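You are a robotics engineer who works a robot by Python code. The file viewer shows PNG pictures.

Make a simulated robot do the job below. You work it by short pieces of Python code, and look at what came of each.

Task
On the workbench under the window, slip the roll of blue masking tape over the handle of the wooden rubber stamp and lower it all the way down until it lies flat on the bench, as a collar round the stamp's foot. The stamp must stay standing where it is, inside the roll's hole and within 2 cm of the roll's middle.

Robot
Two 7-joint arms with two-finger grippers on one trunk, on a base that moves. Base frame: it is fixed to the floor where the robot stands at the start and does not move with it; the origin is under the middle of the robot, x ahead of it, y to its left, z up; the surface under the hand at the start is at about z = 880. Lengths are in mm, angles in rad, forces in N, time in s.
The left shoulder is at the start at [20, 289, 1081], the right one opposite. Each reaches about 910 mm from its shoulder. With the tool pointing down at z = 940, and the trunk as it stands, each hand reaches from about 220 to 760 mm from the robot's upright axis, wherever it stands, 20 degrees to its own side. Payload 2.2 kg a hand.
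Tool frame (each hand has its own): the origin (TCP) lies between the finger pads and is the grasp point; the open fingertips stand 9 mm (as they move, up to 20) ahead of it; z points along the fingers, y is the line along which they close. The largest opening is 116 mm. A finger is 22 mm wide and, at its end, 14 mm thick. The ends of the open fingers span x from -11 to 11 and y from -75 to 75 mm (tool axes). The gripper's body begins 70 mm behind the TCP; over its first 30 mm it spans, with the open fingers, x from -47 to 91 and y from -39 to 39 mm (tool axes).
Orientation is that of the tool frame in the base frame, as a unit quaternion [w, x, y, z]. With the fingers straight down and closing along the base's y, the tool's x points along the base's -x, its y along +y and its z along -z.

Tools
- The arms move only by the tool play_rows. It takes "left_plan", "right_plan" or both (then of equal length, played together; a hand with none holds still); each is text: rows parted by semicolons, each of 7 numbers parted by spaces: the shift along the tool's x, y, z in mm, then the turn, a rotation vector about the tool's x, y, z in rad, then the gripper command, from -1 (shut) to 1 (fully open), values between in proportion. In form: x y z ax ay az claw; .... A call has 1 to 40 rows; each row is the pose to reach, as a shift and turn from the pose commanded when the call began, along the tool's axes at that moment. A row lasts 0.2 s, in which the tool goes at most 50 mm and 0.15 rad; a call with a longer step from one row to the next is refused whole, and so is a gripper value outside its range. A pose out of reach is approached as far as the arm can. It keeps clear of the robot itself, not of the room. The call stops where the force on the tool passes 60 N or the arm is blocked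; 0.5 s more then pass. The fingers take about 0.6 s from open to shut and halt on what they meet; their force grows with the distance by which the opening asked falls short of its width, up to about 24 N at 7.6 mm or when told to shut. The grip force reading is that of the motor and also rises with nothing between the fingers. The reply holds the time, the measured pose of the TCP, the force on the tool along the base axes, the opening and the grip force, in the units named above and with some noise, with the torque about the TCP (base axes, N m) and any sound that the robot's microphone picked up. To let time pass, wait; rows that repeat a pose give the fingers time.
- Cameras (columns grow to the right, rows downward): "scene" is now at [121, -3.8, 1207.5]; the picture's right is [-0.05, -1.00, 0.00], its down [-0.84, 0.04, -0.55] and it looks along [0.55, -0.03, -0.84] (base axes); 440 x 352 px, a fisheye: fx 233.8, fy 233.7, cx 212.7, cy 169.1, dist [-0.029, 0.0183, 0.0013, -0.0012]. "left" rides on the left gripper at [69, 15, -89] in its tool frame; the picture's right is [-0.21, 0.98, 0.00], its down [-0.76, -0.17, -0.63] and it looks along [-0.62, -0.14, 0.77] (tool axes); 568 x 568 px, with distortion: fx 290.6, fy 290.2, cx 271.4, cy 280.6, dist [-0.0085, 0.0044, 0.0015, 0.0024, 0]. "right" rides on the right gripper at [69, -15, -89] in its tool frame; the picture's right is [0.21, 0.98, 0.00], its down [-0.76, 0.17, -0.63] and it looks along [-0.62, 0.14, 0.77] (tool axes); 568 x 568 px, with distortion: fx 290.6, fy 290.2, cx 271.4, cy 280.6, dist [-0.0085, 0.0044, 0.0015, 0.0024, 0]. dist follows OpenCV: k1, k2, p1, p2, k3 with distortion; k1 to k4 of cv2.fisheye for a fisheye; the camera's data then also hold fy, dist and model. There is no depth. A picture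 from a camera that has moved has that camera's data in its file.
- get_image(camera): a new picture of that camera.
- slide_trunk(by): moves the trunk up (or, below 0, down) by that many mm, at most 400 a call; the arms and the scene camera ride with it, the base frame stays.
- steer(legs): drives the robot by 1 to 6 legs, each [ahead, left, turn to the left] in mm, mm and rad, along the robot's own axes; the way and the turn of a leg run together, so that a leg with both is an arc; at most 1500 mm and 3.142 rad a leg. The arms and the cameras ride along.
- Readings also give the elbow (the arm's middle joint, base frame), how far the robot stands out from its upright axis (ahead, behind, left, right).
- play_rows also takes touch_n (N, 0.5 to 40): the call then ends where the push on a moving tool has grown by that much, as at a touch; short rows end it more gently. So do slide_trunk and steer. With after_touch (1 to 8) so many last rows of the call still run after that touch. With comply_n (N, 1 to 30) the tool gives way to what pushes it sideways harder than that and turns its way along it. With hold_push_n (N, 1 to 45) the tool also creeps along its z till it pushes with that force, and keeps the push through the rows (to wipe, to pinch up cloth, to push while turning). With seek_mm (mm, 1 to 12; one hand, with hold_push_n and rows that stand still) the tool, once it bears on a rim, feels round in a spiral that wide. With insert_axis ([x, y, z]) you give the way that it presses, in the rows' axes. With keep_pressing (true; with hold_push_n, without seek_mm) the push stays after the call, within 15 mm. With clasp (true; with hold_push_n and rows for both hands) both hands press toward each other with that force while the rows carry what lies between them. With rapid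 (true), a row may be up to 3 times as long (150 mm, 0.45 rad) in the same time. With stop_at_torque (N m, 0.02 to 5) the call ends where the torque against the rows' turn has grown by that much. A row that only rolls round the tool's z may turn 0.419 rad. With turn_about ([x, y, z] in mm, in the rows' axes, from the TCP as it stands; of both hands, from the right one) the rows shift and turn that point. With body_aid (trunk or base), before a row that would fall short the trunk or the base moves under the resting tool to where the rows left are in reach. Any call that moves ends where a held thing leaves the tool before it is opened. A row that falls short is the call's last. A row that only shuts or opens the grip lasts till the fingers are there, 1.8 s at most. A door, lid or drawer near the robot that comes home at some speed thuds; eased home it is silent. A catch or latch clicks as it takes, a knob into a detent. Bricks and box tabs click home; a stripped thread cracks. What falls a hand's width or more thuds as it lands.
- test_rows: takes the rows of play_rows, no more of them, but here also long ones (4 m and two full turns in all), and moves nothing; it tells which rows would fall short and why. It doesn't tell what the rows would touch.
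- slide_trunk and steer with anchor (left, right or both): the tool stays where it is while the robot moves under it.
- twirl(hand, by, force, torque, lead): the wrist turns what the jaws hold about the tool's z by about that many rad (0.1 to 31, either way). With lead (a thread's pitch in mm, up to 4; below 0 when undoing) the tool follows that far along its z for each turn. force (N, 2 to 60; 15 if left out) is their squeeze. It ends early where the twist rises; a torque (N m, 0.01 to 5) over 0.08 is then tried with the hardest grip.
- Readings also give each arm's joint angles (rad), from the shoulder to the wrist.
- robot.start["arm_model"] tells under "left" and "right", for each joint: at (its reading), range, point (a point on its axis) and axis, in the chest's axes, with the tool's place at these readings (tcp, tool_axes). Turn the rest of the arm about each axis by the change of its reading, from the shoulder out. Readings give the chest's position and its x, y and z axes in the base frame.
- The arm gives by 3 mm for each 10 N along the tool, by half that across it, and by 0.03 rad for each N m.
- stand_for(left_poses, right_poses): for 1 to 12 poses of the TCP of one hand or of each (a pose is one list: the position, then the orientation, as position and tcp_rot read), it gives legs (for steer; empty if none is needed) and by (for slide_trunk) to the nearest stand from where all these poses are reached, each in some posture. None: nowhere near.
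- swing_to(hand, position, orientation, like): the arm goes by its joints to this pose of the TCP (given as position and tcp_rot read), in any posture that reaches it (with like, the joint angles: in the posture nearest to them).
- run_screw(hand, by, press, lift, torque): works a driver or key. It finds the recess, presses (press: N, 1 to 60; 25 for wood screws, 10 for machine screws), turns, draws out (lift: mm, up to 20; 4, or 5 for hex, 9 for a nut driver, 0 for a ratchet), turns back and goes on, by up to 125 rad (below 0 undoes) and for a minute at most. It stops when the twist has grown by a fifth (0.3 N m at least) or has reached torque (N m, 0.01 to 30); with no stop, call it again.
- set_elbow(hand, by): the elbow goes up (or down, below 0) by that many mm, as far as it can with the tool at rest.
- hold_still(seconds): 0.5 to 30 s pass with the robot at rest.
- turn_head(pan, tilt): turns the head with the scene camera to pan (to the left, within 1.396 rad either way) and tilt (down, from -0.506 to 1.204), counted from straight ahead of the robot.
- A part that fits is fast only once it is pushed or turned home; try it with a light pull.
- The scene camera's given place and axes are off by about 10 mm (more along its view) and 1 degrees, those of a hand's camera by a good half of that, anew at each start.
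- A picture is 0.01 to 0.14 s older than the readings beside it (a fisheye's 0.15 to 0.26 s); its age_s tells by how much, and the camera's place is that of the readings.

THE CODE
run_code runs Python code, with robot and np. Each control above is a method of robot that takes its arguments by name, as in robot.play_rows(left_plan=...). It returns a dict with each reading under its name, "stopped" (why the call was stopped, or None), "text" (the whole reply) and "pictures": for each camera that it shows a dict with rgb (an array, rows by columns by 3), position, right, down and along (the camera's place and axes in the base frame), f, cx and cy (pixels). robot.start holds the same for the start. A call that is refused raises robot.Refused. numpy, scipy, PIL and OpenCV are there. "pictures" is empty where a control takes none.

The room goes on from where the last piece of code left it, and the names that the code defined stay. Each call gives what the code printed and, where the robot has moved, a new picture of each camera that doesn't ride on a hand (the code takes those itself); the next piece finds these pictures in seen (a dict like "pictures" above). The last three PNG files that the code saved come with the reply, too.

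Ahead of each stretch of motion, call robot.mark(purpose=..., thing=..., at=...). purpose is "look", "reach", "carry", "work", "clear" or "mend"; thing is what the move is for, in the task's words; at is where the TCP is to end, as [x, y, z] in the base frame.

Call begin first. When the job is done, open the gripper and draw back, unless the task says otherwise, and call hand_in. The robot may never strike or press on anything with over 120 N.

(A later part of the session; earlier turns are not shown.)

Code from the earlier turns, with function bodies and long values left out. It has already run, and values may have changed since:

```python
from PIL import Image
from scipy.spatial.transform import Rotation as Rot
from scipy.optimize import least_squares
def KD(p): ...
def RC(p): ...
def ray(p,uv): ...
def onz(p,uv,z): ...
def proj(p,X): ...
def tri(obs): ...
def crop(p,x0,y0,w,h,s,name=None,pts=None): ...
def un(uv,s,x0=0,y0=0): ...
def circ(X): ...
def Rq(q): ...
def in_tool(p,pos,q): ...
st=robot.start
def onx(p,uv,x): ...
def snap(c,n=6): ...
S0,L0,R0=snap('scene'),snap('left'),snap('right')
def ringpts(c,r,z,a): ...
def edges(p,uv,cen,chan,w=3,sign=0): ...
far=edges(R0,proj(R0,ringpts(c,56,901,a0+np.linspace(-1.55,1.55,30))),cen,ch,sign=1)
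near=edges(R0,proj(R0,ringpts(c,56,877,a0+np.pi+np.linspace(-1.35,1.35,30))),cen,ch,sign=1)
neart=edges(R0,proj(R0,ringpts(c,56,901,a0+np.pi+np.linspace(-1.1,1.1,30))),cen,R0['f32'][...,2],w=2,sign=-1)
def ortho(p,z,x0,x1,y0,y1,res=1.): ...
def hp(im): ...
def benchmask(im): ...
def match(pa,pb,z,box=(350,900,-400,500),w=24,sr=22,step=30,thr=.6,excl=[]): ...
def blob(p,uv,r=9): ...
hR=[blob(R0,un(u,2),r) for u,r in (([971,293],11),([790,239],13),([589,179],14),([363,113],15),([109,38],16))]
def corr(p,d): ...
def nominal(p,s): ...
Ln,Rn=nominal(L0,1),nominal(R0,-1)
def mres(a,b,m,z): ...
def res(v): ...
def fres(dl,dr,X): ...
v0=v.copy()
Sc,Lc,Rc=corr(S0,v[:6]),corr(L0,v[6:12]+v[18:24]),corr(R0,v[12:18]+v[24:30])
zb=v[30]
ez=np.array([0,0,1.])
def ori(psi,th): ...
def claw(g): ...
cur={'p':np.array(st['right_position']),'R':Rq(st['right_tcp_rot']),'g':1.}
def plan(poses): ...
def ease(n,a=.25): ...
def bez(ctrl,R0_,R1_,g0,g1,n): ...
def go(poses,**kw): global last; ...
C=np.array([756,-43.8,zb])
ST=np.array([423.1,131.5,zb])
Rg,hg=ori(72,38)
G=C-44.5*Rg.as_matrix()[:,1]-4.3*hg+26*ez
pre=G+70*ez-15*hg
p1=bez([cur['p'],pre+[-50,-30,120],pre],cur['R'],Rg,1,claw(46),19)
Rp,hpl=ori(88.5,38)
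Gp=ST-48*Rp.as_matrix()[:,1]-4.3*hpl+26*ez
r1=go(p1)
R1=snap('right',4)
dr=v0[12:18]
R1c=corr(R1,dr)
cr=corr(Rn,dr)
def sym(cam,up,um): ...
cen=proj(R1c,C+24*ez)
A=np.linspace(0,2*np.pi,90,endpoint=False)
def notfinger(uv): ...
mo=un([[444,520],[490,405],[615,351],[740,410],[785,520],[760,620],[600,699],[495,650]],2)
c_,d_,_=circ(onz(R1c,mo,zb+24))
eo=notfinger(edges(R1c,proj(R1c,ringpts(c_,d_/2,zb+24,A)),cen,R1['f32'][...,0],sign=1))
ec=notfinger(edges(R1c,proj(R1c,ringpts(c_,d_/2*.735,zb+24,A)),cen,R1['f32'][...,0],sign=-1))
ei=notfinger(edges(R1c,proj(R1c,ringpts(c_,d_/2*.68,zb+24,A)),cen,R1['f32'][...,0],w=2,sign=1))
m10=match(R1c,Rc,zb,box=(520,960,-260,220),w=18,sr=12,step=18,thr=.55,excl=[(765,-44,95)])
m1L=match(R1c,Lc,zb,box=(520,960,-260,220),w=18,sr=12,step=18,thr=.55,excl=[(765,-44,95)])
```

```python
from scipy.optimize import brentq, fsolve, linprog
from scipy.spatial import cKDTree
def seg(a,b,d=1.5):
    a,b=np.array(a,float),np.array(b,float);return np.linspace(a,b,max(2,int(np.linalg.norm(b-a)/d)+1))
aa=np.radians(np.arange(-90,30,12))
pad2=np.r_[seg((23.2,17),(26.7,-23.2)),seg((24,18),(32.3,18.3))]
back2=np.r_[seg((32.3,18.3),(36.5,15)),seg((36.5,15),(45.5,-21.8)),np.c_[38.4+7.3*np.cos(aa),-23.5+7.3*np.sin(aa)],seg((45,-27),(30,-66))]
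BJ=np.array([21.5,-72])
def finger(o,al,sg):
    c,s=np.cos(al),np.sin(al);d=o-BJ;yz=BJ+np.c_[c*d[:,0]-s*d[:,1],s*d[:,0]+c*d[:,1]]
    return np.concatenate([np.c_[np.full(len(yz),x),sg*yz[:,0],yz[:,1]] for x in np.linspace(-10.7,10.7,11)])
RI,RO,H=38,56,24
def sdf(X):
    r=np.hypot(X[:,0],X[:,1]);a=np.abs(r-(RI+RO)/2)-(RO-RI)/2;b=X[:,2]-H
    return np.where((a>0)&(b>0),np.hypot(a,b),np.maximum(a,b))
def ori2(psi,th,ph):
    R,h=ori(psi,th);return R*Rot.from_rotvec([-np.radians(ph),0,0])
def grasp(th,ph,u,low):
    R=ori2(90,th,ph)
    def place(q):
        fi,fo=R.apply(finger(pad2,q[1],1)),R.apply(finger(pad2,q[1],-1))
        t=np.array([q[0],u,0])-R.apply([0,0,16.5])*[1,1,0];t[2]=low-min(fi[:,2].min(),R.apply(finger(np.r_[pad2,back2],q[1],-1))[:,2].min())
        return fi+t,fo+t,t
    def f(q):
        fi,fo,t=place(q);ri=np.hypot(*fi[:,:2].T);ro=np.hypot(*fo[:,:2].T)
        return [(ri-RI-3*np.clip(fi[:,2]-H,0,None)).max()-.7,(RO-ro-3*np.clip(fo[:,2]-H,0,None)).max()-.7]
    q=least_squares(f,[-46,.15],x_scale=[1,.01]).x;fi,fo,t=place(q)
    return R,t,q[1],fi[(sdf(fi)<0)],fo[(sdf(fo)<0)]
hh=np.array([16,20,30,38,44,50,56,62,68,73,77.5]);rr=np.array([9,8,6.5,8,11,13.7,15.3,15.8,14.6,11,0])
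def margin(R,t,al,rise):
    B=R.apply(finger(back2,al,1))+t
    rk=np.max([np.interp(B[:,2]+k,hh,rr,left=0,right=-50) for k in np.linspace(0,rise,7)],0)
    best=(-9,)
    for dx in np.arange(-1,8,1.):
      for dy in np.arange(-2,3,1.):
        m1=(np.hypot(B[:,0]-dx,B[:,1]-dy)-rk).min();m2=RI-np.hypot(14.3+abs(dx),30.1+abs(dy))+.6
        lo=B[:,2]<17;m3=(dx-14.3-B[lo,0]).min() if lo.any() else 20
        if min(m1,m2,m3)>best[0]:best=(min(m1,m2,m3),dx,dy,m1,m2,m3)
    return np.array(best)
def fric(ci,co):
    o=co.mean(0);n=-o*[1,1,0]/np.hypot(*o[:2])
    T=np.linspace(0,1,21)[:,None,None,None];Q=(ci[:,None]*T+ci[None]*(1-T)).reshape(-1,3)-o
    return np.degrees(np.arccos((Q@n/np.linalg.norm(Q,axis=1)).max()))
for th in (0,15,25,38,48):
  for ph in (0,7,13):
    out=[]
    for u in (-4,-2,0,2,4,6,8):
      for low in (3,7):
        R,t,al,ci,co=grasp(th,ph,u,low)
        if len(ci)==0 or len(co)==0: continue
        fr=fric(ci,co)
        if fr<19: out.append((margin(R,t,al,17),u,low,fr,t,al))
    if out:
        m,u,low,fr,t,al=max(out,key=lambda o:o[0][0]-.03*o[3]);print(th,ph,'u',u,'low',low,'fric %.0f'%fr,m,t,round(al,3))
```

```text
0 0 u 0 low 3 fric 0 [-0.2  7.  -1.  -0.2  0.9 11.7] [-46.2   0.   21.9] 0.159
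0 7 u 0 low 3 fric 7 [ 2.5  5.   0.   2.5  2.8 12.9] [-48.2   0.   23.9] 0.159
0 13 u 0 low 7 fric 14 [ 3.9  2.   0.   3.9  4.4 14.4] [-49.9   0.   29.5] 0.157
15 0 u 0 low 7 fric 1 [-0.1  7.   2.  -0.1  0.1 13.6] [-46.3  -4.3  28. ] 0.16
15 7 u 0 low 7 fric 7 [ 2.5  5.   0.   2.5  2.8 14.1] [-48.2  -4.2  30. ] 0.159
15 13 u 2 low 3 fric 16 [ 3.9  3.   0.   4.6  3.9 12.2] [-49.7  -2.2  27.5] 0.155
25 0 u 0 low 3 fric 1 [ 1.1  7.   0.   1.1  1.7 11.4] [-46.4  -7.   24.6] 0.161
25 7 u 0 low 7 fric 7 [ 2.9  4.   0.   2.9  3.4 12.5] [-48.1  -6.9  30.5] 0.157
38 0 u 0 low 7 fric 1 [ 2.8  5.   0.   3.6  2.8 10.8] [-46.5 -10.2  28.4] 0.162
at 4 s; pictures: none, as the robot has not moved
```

```python
for th,ph,u,low in [(15,12,1,4),(18,12,1,4),(18,12,2,4),(20,11,2,5),(12,12,1,4),(25,10,2,5),(25,10,3,5)]:
    R,t,al,ci,co=grasp(th,ph,u,low);print(th,ph,u,low,'fric %.0f'%fric(ci,co),margin(R,t,al,17),t,'in',ci.min(0),ci.max(0),'out',co.min(0),co.max(0))
F1={'cap':([758,658],[214,570]),'cross':([753,738],[205,663]),'tip':([628,495],[393,448]),'basefar':([640,715],[314,667])}
def res2(v):
    e1=v[-6:];w=v[:-6];dl,dr,el,er,z=w[6:12],w[12:18],w[18:24],w[24:30],w[30]
    r1c=corr(R1,dr+e1);l,r=corr(L0,dl+el),corr(R0,dr+er)
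    pitch=np.linalg.norm(np.diff(onz(r,np.array(hR),z),axis=0),axis=1).mean()
    return np.r_[res(w),mres(r,r1c,m10[:,[2,3,0,1]],z),mres(l,r1c,m1L[:,[2,3,0,1]],z),e1/[1,1,1,2,2,2]]
s2=least_squares(res2,np.r_[v0,np.zeros(6)],loss='soft_l1',f_scale=1.5);v1=s2.x
print(v1[:30].reshape(5,6),v1[30],v1[-6:]);print(v1[31:-6].reshape(-1,3)[[0,7,8]])
dr=v1[12:18];zb=v1[30];R1c=corr(R1,dr);Rc=corr(R0,dr+v1[24:30]);Lc=corr(L0,v1[6:12]+v1[18:24]);Sc=corr(S0,v1[:6])
print('pitch',np.linalg.norm(np.diff(onz(Rc,np.array(hR),zb),axis=0),axis=1))
for e in (eo,ec,ei):print(circ(onz(R1c,e,zb+24)),circ(onz(corr(R1,dr+v1[-6:]),e,zb+24)))
print('top',circ(onz(Rc,np.r_[far,neart],zb+24)),'bottom',circ(onz(Rc,near,zb)))
print('knob',tri([(Sc,un([399,348],3)),(Lc,un([233,72],2)),(Rc,un([1098,384],2))]))
cr=corr(Rn,dr);print([sym(cr,un(a,2),un(b,2))[0] for a,b in F1.values()])
```

```text
15 12 1 4 fric 13 [ 3.9  3.   0.   3.9  3.9 12.2] [-49.5  -3.2  28.3] in [-36.9 -12.7  12.1] [-36.5  10.8  23.1] out [-56.   -6.8   8.2] [-55.3   7.6  12.7]
18 12 1 4 fric 18 [ 3.8  3.   0.   3.8  3.9 11.8] [-49.3  -4.   28.5] in [-36.6 -13.7  15. ] [-36.2  10.5  23.8] out [-56.   -8.6   8.2] [-55.3   7.6  13.5]
18 12 2 4 fric 13 [ 3.9  3.   0.   4.   3.9 12.2] [-49.5  -3.   28.5] in [-37.  -12.7  12. ] [-36.5  11.5  23.8] out [-56.   -7.7   7.7] [-55.3   8.6  13.5]
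20 11 2 5 fric 10 [ 3.5  3.   0.   3.5  3.9 12.2] [-49.2  -3.5  29.3] in [-37.  -12.5  12.4] [-36.2  11.7  22.6] out [-56.   -7.6   8.7] [-55.3   8.5  14.9]
12 12 1 4 fric 13 [ 3.9  3.   0.   4.   3.9 12.3] [-49.6  -2.4  28. ] in [-37.1 -12.2  12.2] [-36.7  11.   23.2] out [-56.   -7.    8.1] [-55.3   7.6  12. ]
25 10 2 5 fric 10 [ 3.5  3.   0.   3.5  3.9 11.8] [-49.   -4.9  29.2] in [-37.  -13.7  11.7] [-36.2  10.9  23.8] out [-55.9  -7.2   8.6] [-55.3   8.4  16. ]
25 10 3 5 fric 25 [ 3.4  4.   0.   4.   3.4 12.6] [-48.9  -3.9  29.2] in [-36.8 -12.8  19.9] [-36.   12.3  23.6] out [-55.9  -6.1   8.6] [-55.3   7.4  15.1]
[[-11.2  -5.8  -3.8  -5.    4.    0.3]
 [  4.3  -0.8  -7.3  -7.5   4.3  -5.6]
 [  7.7  -2.6   3.8   1.8   5.3  -4.1]
 [  0.1   0.3   0.1  -0.3  -0.1  -3.3]
 [  0.5  -1.4   0.2  -0.2  -0.7  -0.9]] 879.4858633405806 [ 0.6  0.4 -0.6  0.1 -0.1  0.2]
[[ 11.8  59.4 -36.5]
 [ 10.7  63.7   8.3]
 [-10.6  63.7   8.4]]
pitch [119.6 119.6 119.7 119.9]
(array([752.8, -42.9]), np.float64(111.5), np.float64(1.3)) (array([753.4, -43.4]), np.float64(111.9), np.float64(1.3))
(array([752.8, -42.9]), np.float64(82.1), np.float64(0.1)) (array([753.4, -43.4]), np.float64(82.4), np.float64(0.1))
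(array([752.7, -43. ]), np.float64(75.6), np.float64(0.2)) (array([753.3, -43.4]), np.float64(75.9), np.float64(0.2))
top (array([753.6, -43.2]), np.float64(111.3), np.float64(0.5)) bottom (array([753.4, -43.2]), np.float64(110.3), np.float64(0.3))
knob (array([419.8, 132.2, 940.2]), [array([-0.1, -0.1]), array([0.2, 0.4]), array([ 0.1, -0.4])])
[array([ 11.6,  39.7, -24.4]), array([ 11.3,  34.5, -39.4]), array([11.4, 23.9, 16.8]), array([ -7.2,  27.2, -23.4])]
at 4 s; pictures: none, as the robot has not moved
```

```python
def sync(r): cur.update(p=np.array(r['right_position']),R=Rq(r['right_tcp_rot']))
sync(r1)
C=np.array([752.8,-42.9,zb])
R,t,al,ci,co=grasp(18,12.5,1.6,4.5)
Y=Rot.from_euler('z',-8,degrees=True);Rg=Y*R;G=C+Y.apply(t);print(G)
pa=bez([cur['p'],G+[0,0,55],G+[0,0,35],G],cur['R'],Rg,cur['g'],claw(42),11)
rv=(cur['R'].inv()*Rg).as_rotvec()
pa=[(p,cur['R']*Rot.from_rotvec(rv*min(1,e/.75)),g) for (p,_,g),e in zip(pa,ease(11))]
tt=robot.test_rows(right_plan=plan(pa))['text'];print(tt)
assert 'every row' in tt
robot.mark(purpose='reach',thing='roll of blue masking tape',at=[float(x) for x in G])
r2=go(pa)
R2=snap('right',3);crop(R2,0,0,568,568,2,'a.png');
```

```text
[703.2 -39.3 908.6]
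every row is in reach
time_s: 7.5
left_position: [523.0, 230.4, 1138.8]
left_tcp_rot: [-0.001, 0.0, 1.0, 0.001]
left_ft_force: [0.0, 0.3, 0.7]
left_ft_torque: [0.02, -0.01, -0.03]
left_finger_gap: 114.4
left_finger_force: 0.0
left_joint angles: [2.756, -0.049, 0.105, 1.445, 0.005, -1.306, 0.115]
left_elbow: [186.6, 265.7, 1406.2]
right_position: [700.6, -41.6, 912.1]
right_tcp_rot: [-0.023, 0.754, 0.629, 0.188]
right_ft_force: [0.1, 0.1, 1.2]
right_ft_torque: [0.0, 0.01, 0.0]
right_finger_gap: 40.5
right_finger_force: 0.0
right_joint angles: [2.087, -0.284, 0.093, 0.944, 0.337, -0.806, 1.859]
right_elbow: [336.6, -183.2, 1229.3]
right joints allow a turn about the tool's z of: [0.873, -5.411]
trunk travel left (down, up): [-225.0, 265.0]
robot x, y, heading: [-1.3, 5.2, 0.001]
stands out: [741.0, 274.0, 350.0, 359.0]
chest position: [5.1, 1.6, 1080.7]
chest axes: [[1.0, 0.0, -0.0046], [0.0, 1.0, -0.0009], [0.0046, 0.0009, 1.0]]
head pan, tilt: [-0.049, 0.99]
err [-2.6 -2.3  3.5] [ 4.1  3.3 -5. ]
at 8 s; pictures: scene, a.png
```

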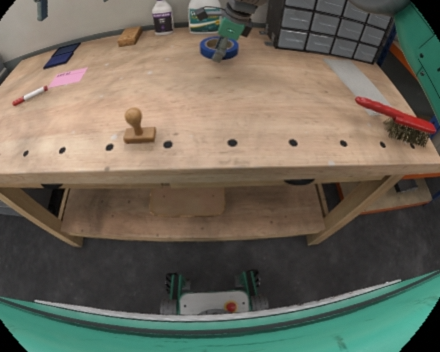

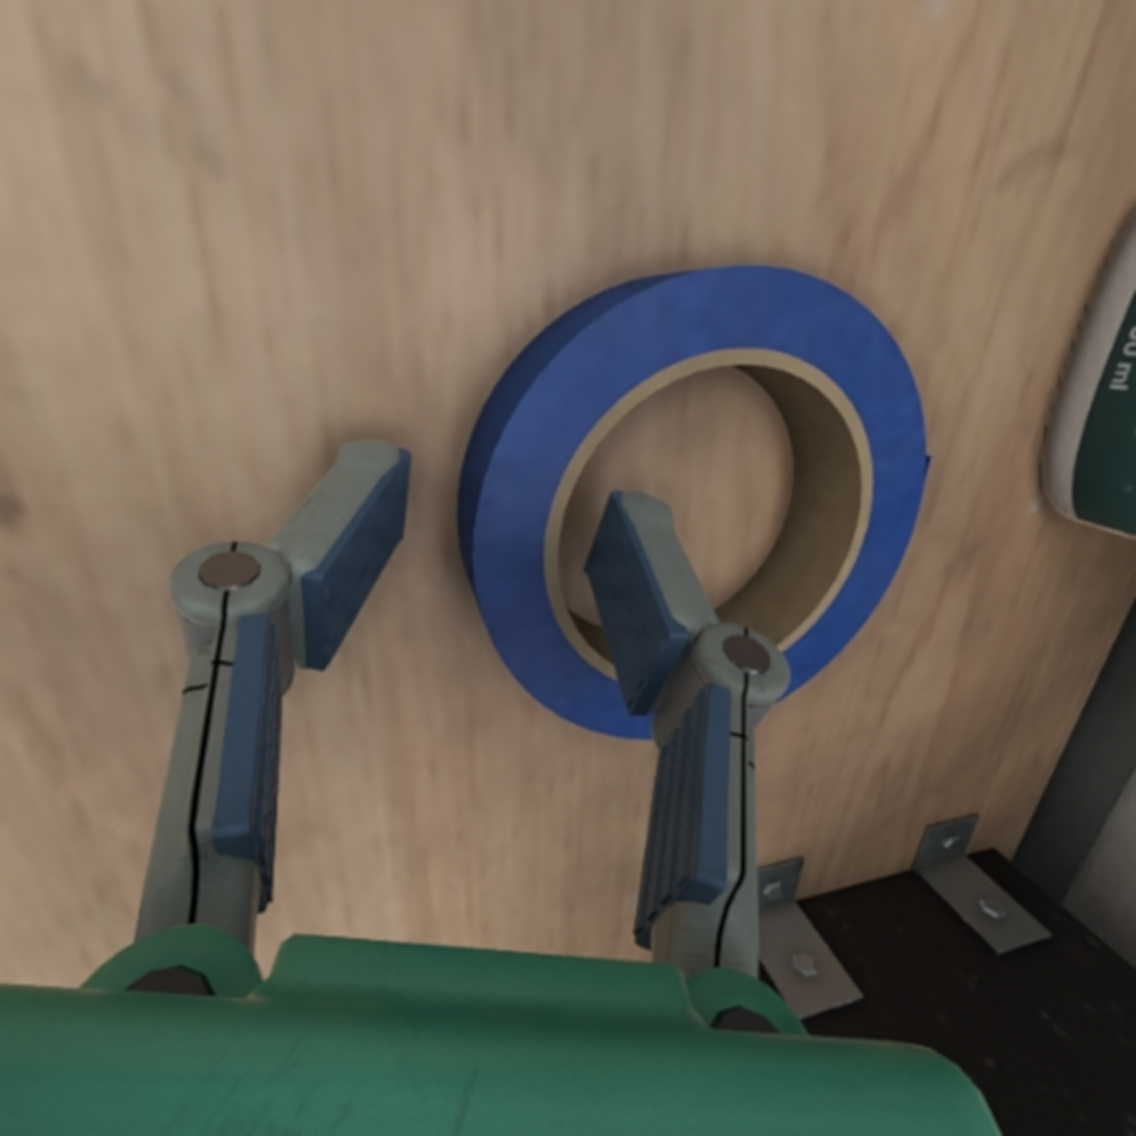

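```python
def ringframe(q):
    n=np.array([q[3],q[4],-1.]);n/=np.linalg.norm(n);a=np.cross(n,[0,1,0]);a/=np.linalg.norm(a);return q[:3],n,a,np.cross(n,a)
def rp(q,r,depth=0,A=A):
    c,n,a,b=ringframe(q);return c-depth*n+r*(np.outer(np.cos(A),a)+np.outer(np.sin(A),b))
def fitring(p,q,name=None):
    cam=dict(cr);ch=p['f32'][...,0]
    for w in (7,3,2):
        cen=proj(cam,q[:3]);E=[]
        for r,sg,chan in ((55.8,1,ch-p['f32'][...,2]),(41.1,-1,ch-p['f32'][...,2]*.5)):
            e=edges(cam,proj(cam,rp(q,r)),cen,chan,w=w,sign=sg);E.append((r,e))
        def f(q):
            c,n,a,b=ringframe(q);o=[]
            for r,e in E:
                d=ray(cam,e);X=cam['position']+d*(((c-cam['position'])@n)/(d@n))[:,None];o.append(np.linalg.norm(X-c,axis=1)-r)
            return np.concatenate(o)
        s=least_squares(f,q,loss='cauchy',f_scale=.2 if w<7 else .6,x_scale=[1,1,1,.01,.01]);q=s.x
    if name: crop(p,180,80,330,330,3,name,np.r_[proj(cam,rp(q,55.8)),proj(cam,rp(q,41.1)),proj(cam,rp(q,37.8,24))])
    print('inliers',(np.abs(s.fun)<.3).mean())
    return q
def pose(r): return np.array(r['right_position']),Rq(r['right_tcp_rot'])
p_,R_=pose(r2);n=R_.inv().apply(ez)
q=np.r_[R_.inv().apply(C+24*ez-p_),n[0]/-n[2],n[1]/-n[2]]
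q2=fitring(R2,q,'a.png');c,n,_,_=ringframe(q2)
print('tool',c,'base',p_+R_.apply(c),R_.apply(n)*57.3)
print('lowest finger',(p_+R_.apply(finger(np.r_[pad2,back2],.04,-1)))[:,2].min())
```

```text
inliers 0.8388888888888889
tool [ 1.9 48.8 21.2] base [752.9 -44.2 902.8] [-0.  -0.2 57.3]
lowest finger 885.6479852524525
at 8 s; pictures: a.png
```

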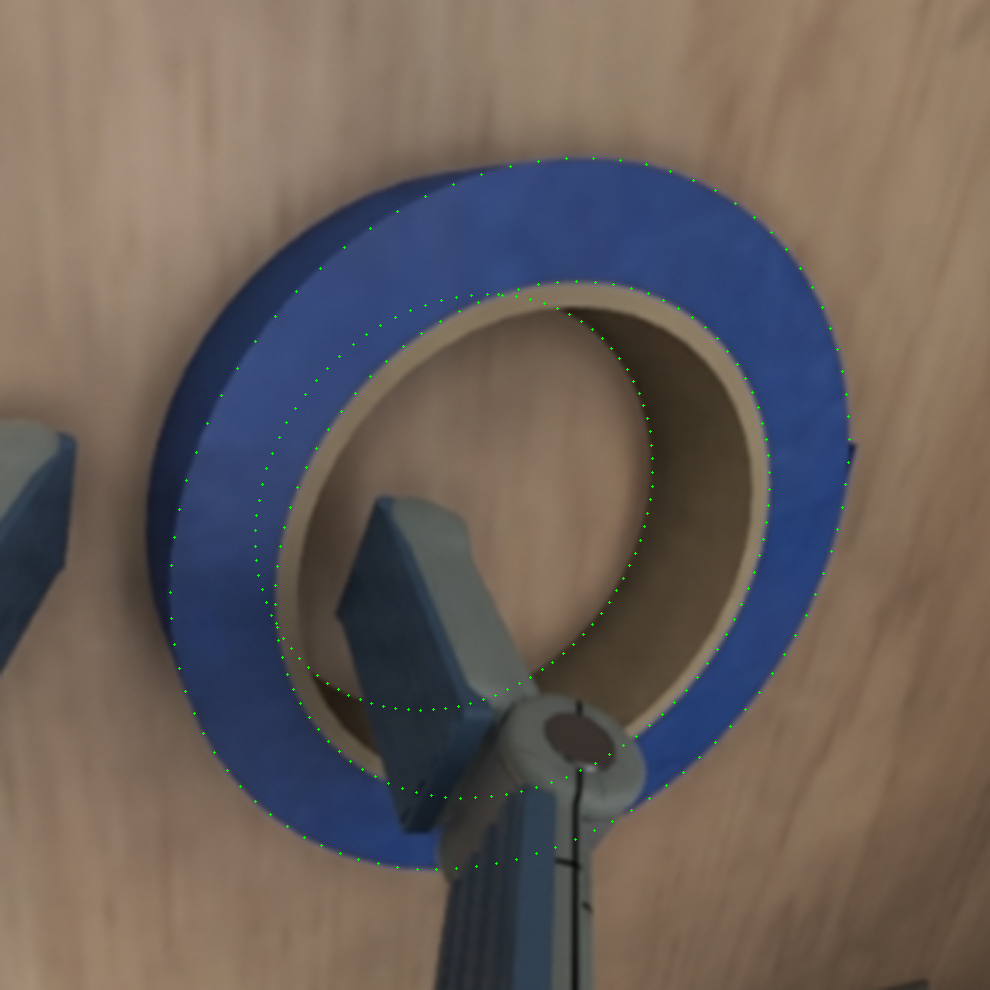

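```python
d=np.array([2.5,1,-2.7]);p0=cur['p'].copy()
r3=go([(p0+d*.6,Rg,claw(35)),(p0+d,Rg,claw(28)),(p0+d,Rg,claw(20)),(p0+d,Rg,-1)])
R3=snap('right',3);q3=fitring(R3,q2+np.r_[-Rg.inv().apply(d),0,0],'a.png');c,n,_,_=ringframe(q3);p_,R_=pose(r3)
print('tool',c,'base',p_+R_.apply(c),R_.apply(n)*57.3)
```

```text
time_s: 9.1
left_position: [523.2, 230.3, 1138.7]
left_tcp_rot: [-0.001, 0.0, 1.0, 0.001]
left_ft_force: [-0.2, 0.3, -1.0]
left_mean force: [0.18, -0.06, -0.25]
left_ft_torque: [0.0, 0.03, 0.05]
left_finger_gap: 114.4
left_finger_force: 0.1
left_joint angles: [2.756, -0.049, 0.105, 1.445, 0.005, -1.306, 0.115]
left_elbow: [186.6, 265.7, 1406.2]
right_position: [704.2, -38.7, 910.0]
right_tcp_rot: [-0.022, 0.754, 0.629, 0.187]
right_ft_force: [1.1, -0.2, -0.4]
right_mean force: [-0.15, -0.09, 0.38]
right_ft_torque: [-0.01, -0.03, -0.01]
right_finger_gap: 18.8
right_finger_force: 23.6
right_joint angles: [2.075, -0.291, 0.087, 0.923, 0.335, -0.815, 1.868]
right_elbow: [341.0, -182.0, 1221.1]
right joints allow a turn about the tool's z of: [1.047, -5.411]
trunk travel left (down, up): [-225.0, 265.0]
robot x, y, heading: [-1.3, 5.2, 0.001]
stands out: [737.0, 274.0, 350.0, 359.0]
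chest position: [5.3, 1.6, 1080.7]
chest axes: [[1.0, 0.0, -0.0048], [0.0, 1.0, -0.0009], [0.0048, 0.0009, 1.0]]
head pan, tilt: [-0.049, 0.99]
err [-1.5 -0.4  4.1] [ 1.3  3.6 -5.3]
inliers 0.8777777777777778
tool [ 1.1 47.3 17.9] base [754.2 -42.7 903.2] [ 0.1 -0.2 57.3]
at 9 s; pictures: scene, a.png
```

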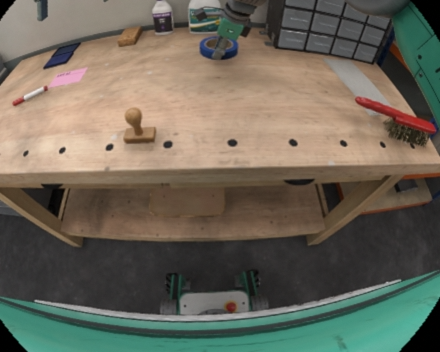

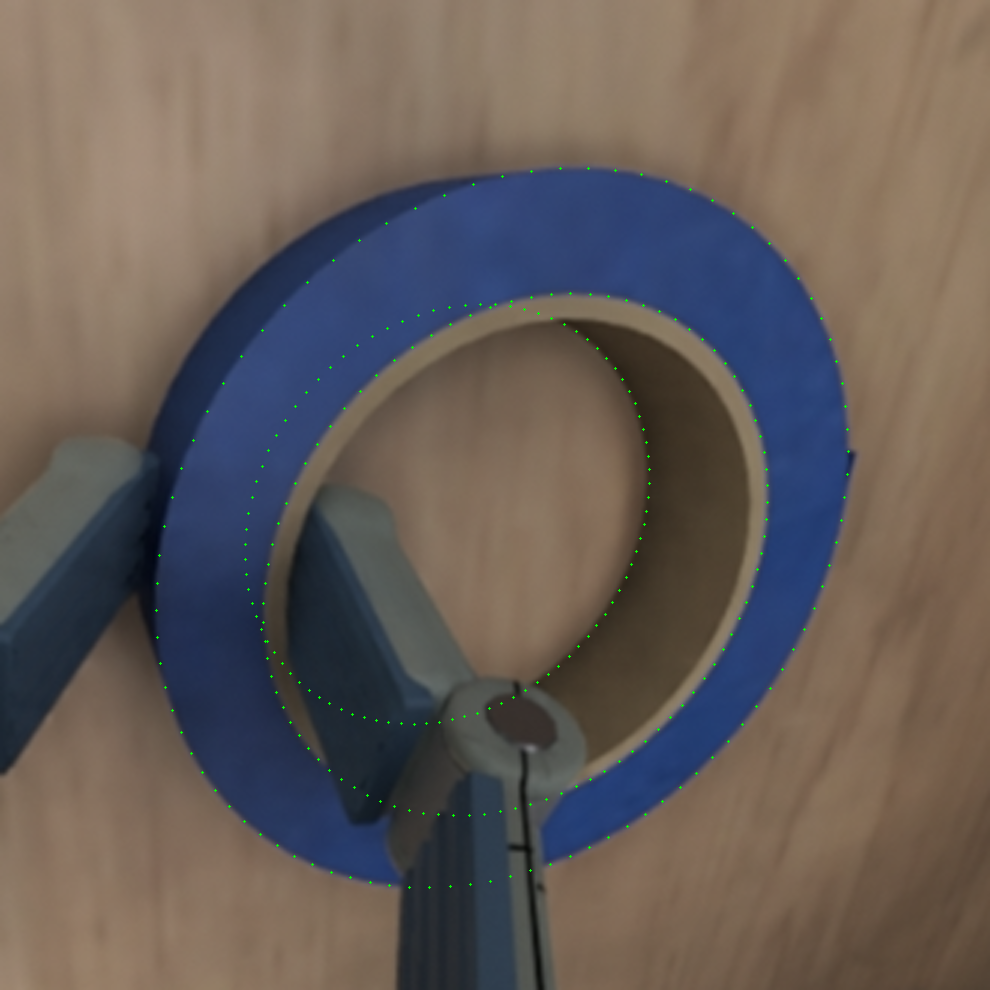

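```python
ST=np.array([419.8,132.2,zb])
Rp=Rot.from_euler('z',7,degrees=True)*Rg
c,n,_,_=ringframe(q3)
hov=ST+[-9,0,108+24]-Rp.apply(c);fin=ST+[-2.5,0,24]-Rp.apply(c);print(hov,fin)
cur['p']=np.array(r3['right_position'])-[0.5,0.5,1.5]
pc=bez([cur['p'],cur['p']+[0,0,115],[400,-25,1035],hov],Rg,Rp,-1,-1,20)
tt=robot.test_rows(right_plan=plan(pc+[(fin,Rp,-1)]))['text'];print(tt)
assert 'every row' in tt
robot.mark(purpose='carry',thing='roll of blue masking tape',at=[float(x) for x in fin])
r4=go(pc)
R4=snap('right',4);L4=snap('left',3);q4=fitring(R4,q3);c,n,_,_=ringframe(q4);p_,R_=pose(r4)
print('tool',c,'base',p_+R_.apply(c),R_.apply(n)*57.3)
crop(R4,0,0,568,568,2,'a.png');crop(L4,0,0,280,200,4,'b.png');
```

```text
[ 360.7  129.8 1018.1] [367.2 129.8 910.1]
right hand would fall short: row 21 (row 21: the arm would meet the robot's body; short by 36.0 mm and 0.0 rad; another posture of the arm reaches the last pose; with body_aid the robot looks for a place from which the rows are in reach)
Traceback (most recent call last):
  File "code18", line 9, in <module>
    assert 'every row' in tt
           ^^^^^^^^^^^^^^^^^
AssertionError
at 9 s; pictures: scene
```

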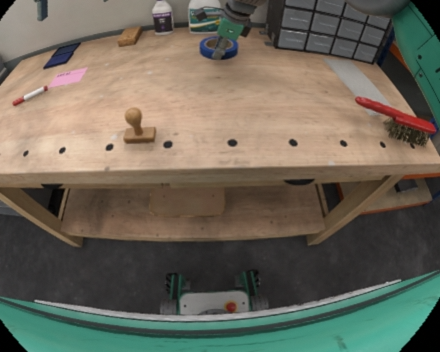

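```python
c3=ringframe(q3)[0]
def trial(dy,ctrl):
    Rp=Rot.from_euler('z',dy,degrees=True)*Rg
    hov=ST+[-9,0,132]-Rp.apply(c3);fin=ST+[-2.5,0,22]-Rp.apply(c3)
    pc=bez([cur['p'],cur['p']+[0,0,115],ctrl,hov],Rg,Rp,-1,-1,20)
    dn=[(hov+(fin-hov)*e,Rp,-1) for e in np.linspace(.1,1,12)]
    print(dy,ctrl,robot.test_rows(right_plan=plan(pc+dn))['text'][:420])
for dy in (7,-5,-15,20): trial(dy,[400,-25,1035])
def qof(R): x=R.as_quat();return [float(x[3]),float(x[0]),float(x[1]),float(x[2])]
print(robot.stand_for(right_poses=[list(map(float,hov))+qof(Rp),list(map(float,fin))+qof(Rp)]))
am=robot.start['arm_model']['right']
def fk(q,r=r3):
    T=Rot.identity();t=np.zeros(3);pts=[]
    for k in range(7):
        pt=np.array(am['point'][k]);pts.append(T.apply(pt)+t)
        Rk=Rot.from_rotvec(np.array(am['axis'][k])*(q[k]-am['at'][k]));t=t+T.apply(pt-Rk.apply(pt));T=T*Rk
    Cx=Rot.from_matrix(np.array(r['chest axes']).T);o=np.array(r['chest position'])
    return Cx.apply(T.apply(am['tcp'])+t)+o,Cx*T*Rot.from_matrix(np.array(am['tool_axes']).T),Cx.apply(pts)+o
qn=np.array(r3['right_joint angles']);print(fk(qn)[0],fk(qn)[2][3])
def ik(p,R,q2,q0):
    def f(q):
        a,b,_=fk(q);return np.r_[a-p,(b*R.inv()).as_rotvec()*300,(q[1]-q2)*300]
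    s=least_squares(f,q0);return s.x,s.cost
np.set_printoptions(precision=2)
for q2_ in (-.4,-.3,-.2,-.1,0,.15,.3):
    q,cst=ik(fin,Rp,q2_,[2.4,q2_,.8,1.6,0,-1.2,2]);print(q,round(cst,2),fk(q)[2][3],fk(q)[2][5])
```

```text
7 [400, -25, 1035] right hand would fall short: row 29, 30, 31, 32 (row 29: the arm would meet the robot's body; short by 8.0 mm and 0.0 rad; another posture of the arm reaches the last pose; with body_aid the robot looks for a place from which the rows are in reach)
-5 [400, -25, 1035] right hand would fall short: row 17, 18, 19, 20, 21, 22, 23, 24, 25, 26, 27, 28, 29, 30, 31, 32 (row 17: the arm would meet the robot's body; short by 11.0 mm and 0.0 rad; another posture of the arm reaches the last pose; with body_aid the robot looks for a place from which the rows are in reach)
-15 [400, -25, 1035] right hand would fall short: row 16, 17, 18, 19, 20, 21, 22, 23, 24, 25, 26, 27, 28, 29, 30, 31, 32 (row 16: the arm would meet the robot's body; short by 21.0 mm and 0.017 rad; another posture of the arm reaches the last pose; with body_aid the robot looks for a place from which the rows are in reach)
20 [400, -25, 1035] every row is in reach
{'stopped': None, 'text': 'legs: []\nby: 0.0', 'legs': [], 'by': 0.0, 'pictures': {}}
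[700.3 -38.1 914.3] [ 341.4 -180.  1222.2]
[ 2.62 -0.4   0.81  1.88 -0.39 -0.27  2.83] 0.0 [ 203.25 -124.24 1353.85] [ 321.12   67.91 1102.81]
[ 2.5  -0.3   0.89  1.88 -0.9  -0.37  3.25] 0.0 [ 241.73 -156.03 1342.37] [ 321.15   67.89 1102.81]
[ 2.36 -0.2   0.99  1.88 -1.21 -0.52  3.46] 0.0 [ 282.28 -188.83 1318.26] [ 321.17   67.89 1102.82]
[ 2.18 -0.1   1.13  1.88 -1.43 -0.74  3.55] 0.0 [ 324.98 -222.32 1274.87] [ 321.17   67.89 1102.82]
[ 1.87  0.    1.38  1.88 -1.67 -1.09  3.56] 0.0 [ 371.56 -256.17 1182.07] [ 321.17   67.89 1102.82]
[ 1.64  0.09  1.57  1.93 -1.82 -1.29  3.51] 375.2 [ 386.17 -286.85 1105.14] [ 325.9    45.09 1101.1 ]
[ 1.63  0.16  1.57  1.99 -1.83 -1.25  3.49] 1749.32 [ 385.33 -314.49 1101.87] [ 330.64   18.43 1098.68]
at 9 s; pictures: scene
```

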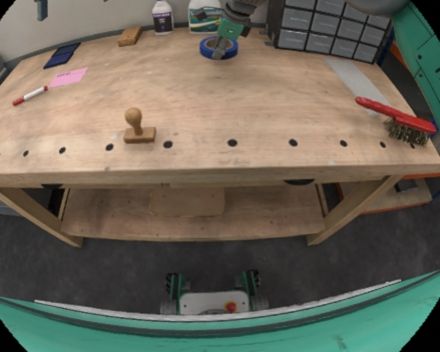

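```python
Rp=Rot.from_euler('z',22,degrees=True)*Rg
hov=ST+[-9,-2,132]-Rp.apply(c3);fin=ST+[-2.5,0,24]-Rp.apply(c3);print(hov,fin)
pc=bez([cur['p'],cur['p']+[0,0,115],[400,-25,1035],hov],Rg,Rp,-1,-1,20)
dn=[(hov+(fin+[-5,5,-4]-hov)*e,Rp,-1) for e in np.linspace(.1,1,12)]
tt=robot.test_rows(right_plan=plan(pc+dn))['text'];print(tt)
assert 'every row' in tt
robot.mark(purpose='carry',thing='roll of blue masking tape',at=[float(x) for x in fin])
r4=go(pc)
R4=snap('right',4);L4=snap('left',3);q4=fitring(R4,q3);c,n,_,_=ringframe(q4);p_,R_=pose(r4)
print('tool',c,'base',p_+R_.apply(c),R_.apply(n)*57.3)
crop(R4,0,0,568,568,2,'a.png');crop(L4,0,0,280,200,4,'b.png');
```

```text
[ 363.02  114.91 1018.08] [369.52 116.91 910.08]
every row is in reach
time_s: 11.4
left_position: [522.8, 230.5, 1136.3]
left_tcp_rot: [-0.002, 0.0, 1.0, 0.0]
left_ft_force: [-0.1, 0.4, -0.2]
left_ft_torque: [0.0, -0.01, 0.0]
left_finger_gap: 114.4
left_finger_force: 0.0
left_joint angles: [2.752, -0.049, 0.105, 1.438, 0.005, -1.309, 0.113]
left_elbow: [186.8, 269.5, 1404.1]
right_position: [574.2, -21.5, 1009.7]
right_tcp_rot: [-0.033, 0.702, 0.687, 0.184]
right_ft_force: [-0.4, -0.3, -0.6]
right_ft_torque: [0.03, 0.02, -0.04]
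right_finger_gap: 0.0
right_finger_force: 19.5
right_joint angles: [2.536, -0.22, 0.319, 1.482, 0.291, -0.717, 1.784]
right_elbow: [246.7, -199.9, 1353.5]
right joints allow a turn about the tool's z of: [0.349, -5.76]
trunk travel left (down, up): [-224.0, 266.0]
robot x, y, heading: [-1.4, 5.2, 0.001]
stands out: [603.0, 274.0, 350.0, 356.0]
chest position: [5.7, 0.8, 1080.1]
chest axes: [[1.0, 0.0, -0.0045], [0.0, 1.0, -0.0009], [0.0045, 0.0009, 1.0]]
head pan, tilt: [-0.049, 0.99]
stopped in row 9 (right hand): the held thing left the tool; the commanded pose is now the measured one
err [ 211.18 -136.41   -8.38] [  -5.44   -1.04 -231.93]
inliers 0.3055555555555556
tool [ 1.22 47.45 18.35] base [ 624.45  -17.39 1002.8 ] [-2.29 -1.72 57.23]
at 12 s; pictures: scene, a.png, b.png
```

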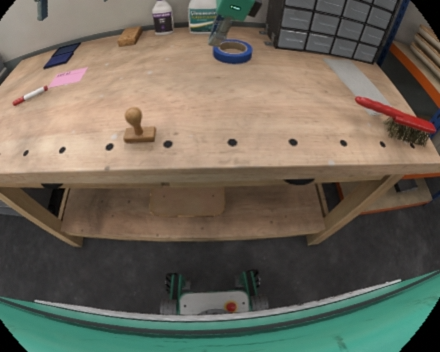

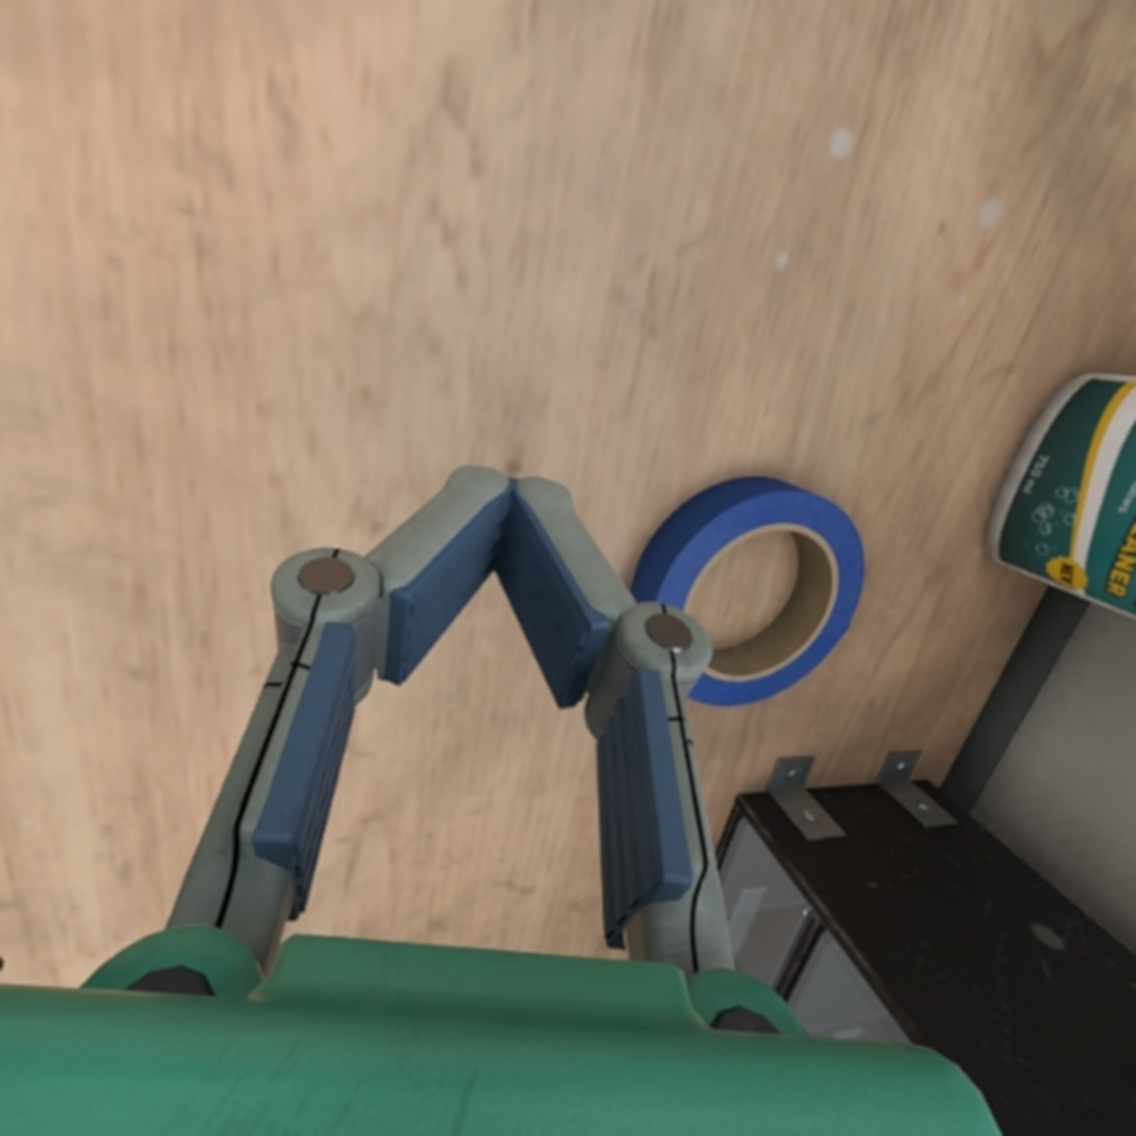

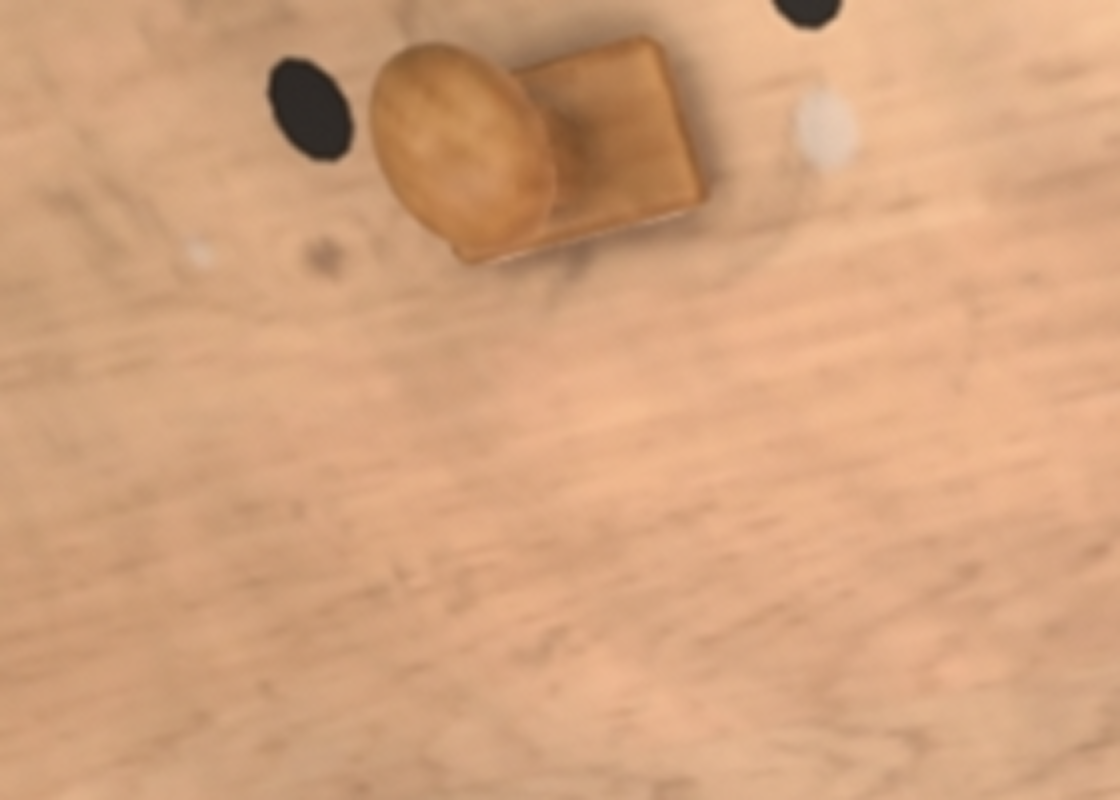

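```python
R4c=corr(R4,dr)
mo=un([[700,575],[775,524],[838,575],[800,652],[738,680]],2);c_,d_,e_=circ(onz(R4c,mo,zb+24));print(c_,d_,e_)
p_,R_=pose(r4);n=R_.inv().apply(ez)
q=np.r_[R_.inv().apply(np.r_[c_,zb+24]-p_),n[0]/-n[2],n[1]/-n[2]]
q4=fitring(R4,q,'a.png');c,n,_,_=ringframe(q4);print('base',p_+R_.apply(c),R_.apply(n)*57.3)
C=np.r_[(p_+R_.apply(c))[:2],zb]
S4=snap('scene',3)
Image.fromarray(np.vstack([crop(S0,0,0,440,180,3),crop(S4,0,0,440,180,3)])).save('b.png')
for th,ph,u,low in [(0,10,0,2.5),(6,10,0,2.5)]:
    R,t,al,ci,co=grasp(th,ph,u,low);print(th,ph,u,low,'fric %.0f'%fric(ci,co),margin(R,t,al,17),t,'in',ci.min(0),ci.max(0),'out',co.min(0),co.max(0))
    for y0,y1 in ((15,0),(15,10),(15,20),(15,30)):
        Y0,Y1=Rot.from_euler('z',y0,degrees=True),Rot.from_euler('z',y1,degrees=True)
        G=C+Y0.apply(t);fin=ST+[-4,0,0]+Y1.apply(t);hov=fin+[-7,0,100]
        ps=[(G+50*ez,Y0*R,0),(G,Y0*R,0)]+bez([G,G+[0,0,100],[400,-25,1025],hov],Y0*R,Y1*R,-1,-1,20)+[(hov+(fin+[-3,3,-3]-hov)*e,Y1*R,-1) for e in np.linspace(.1,1,10)]
        print('  ',y0,y1,robot.test_rows(right_plan=plan(ps))['text'][:260])
```

```text
[731.55 -79.33] 81.3 0.5
inliers 0.7944444444444444
base [729.58 -80.   905.1 ] [-0.05  0.26 57.3 ]
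0 10 0 2.5 fric 10 [ 3.37  4.    0.    3.66  3.37 12.62] [-49.05   0.    24.21] in [-37.19 -10.7    9.89] [-36.54  10.7   19.18] out [-55.93  -8.56   5.49] [-55.3    8.56   8.12]
   15 0 right hand would fall short: row 23, 24, 25, 26, 27, 28, 29, 30, 31, 32 (row 23: the arm would meet the robot's body; short by 10.0 mm and 0.0 rad; another posture of the arm reaches the last pose; with body_aid the robot looks for a place from which the rows 
   15 10 right hand would fall short: row 32 (row 32: the arm would meet the robot's body; short by 12.0 mm and 0.0 rad; another posture of the arm reaches the last pose; with body_aid the robot looks for a place from which the rows are in reach)
   15 20 every row is in reach
   15 30 every row is in reach
6 10 0 2.5 fric 10 [ 3.37  4.    0.    3.65  3.37 12.58] [-49.03  -1.7   25.21] in [-37.15 -12.3    9.86] [-36.17  10.44  23.71] out [-55.93  -8.38   6.14] [-55.3    8.65   9.42]
   15 0 right hand would fall short: row 26, 27, 28, 29, 30, 31, 32 (row 26: the arm would meet the robot's body; short by 8.0 mm and 0.0 rad; another posture of the arm reaches the last pose; with body_aid the robot looks for a place from which the rows are in reach)
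   15 10 every row is in reach
   15 20 every row is in reach
   15 30 every row is in reach
at 12 s; pictures: scene, a.png, b.png
```

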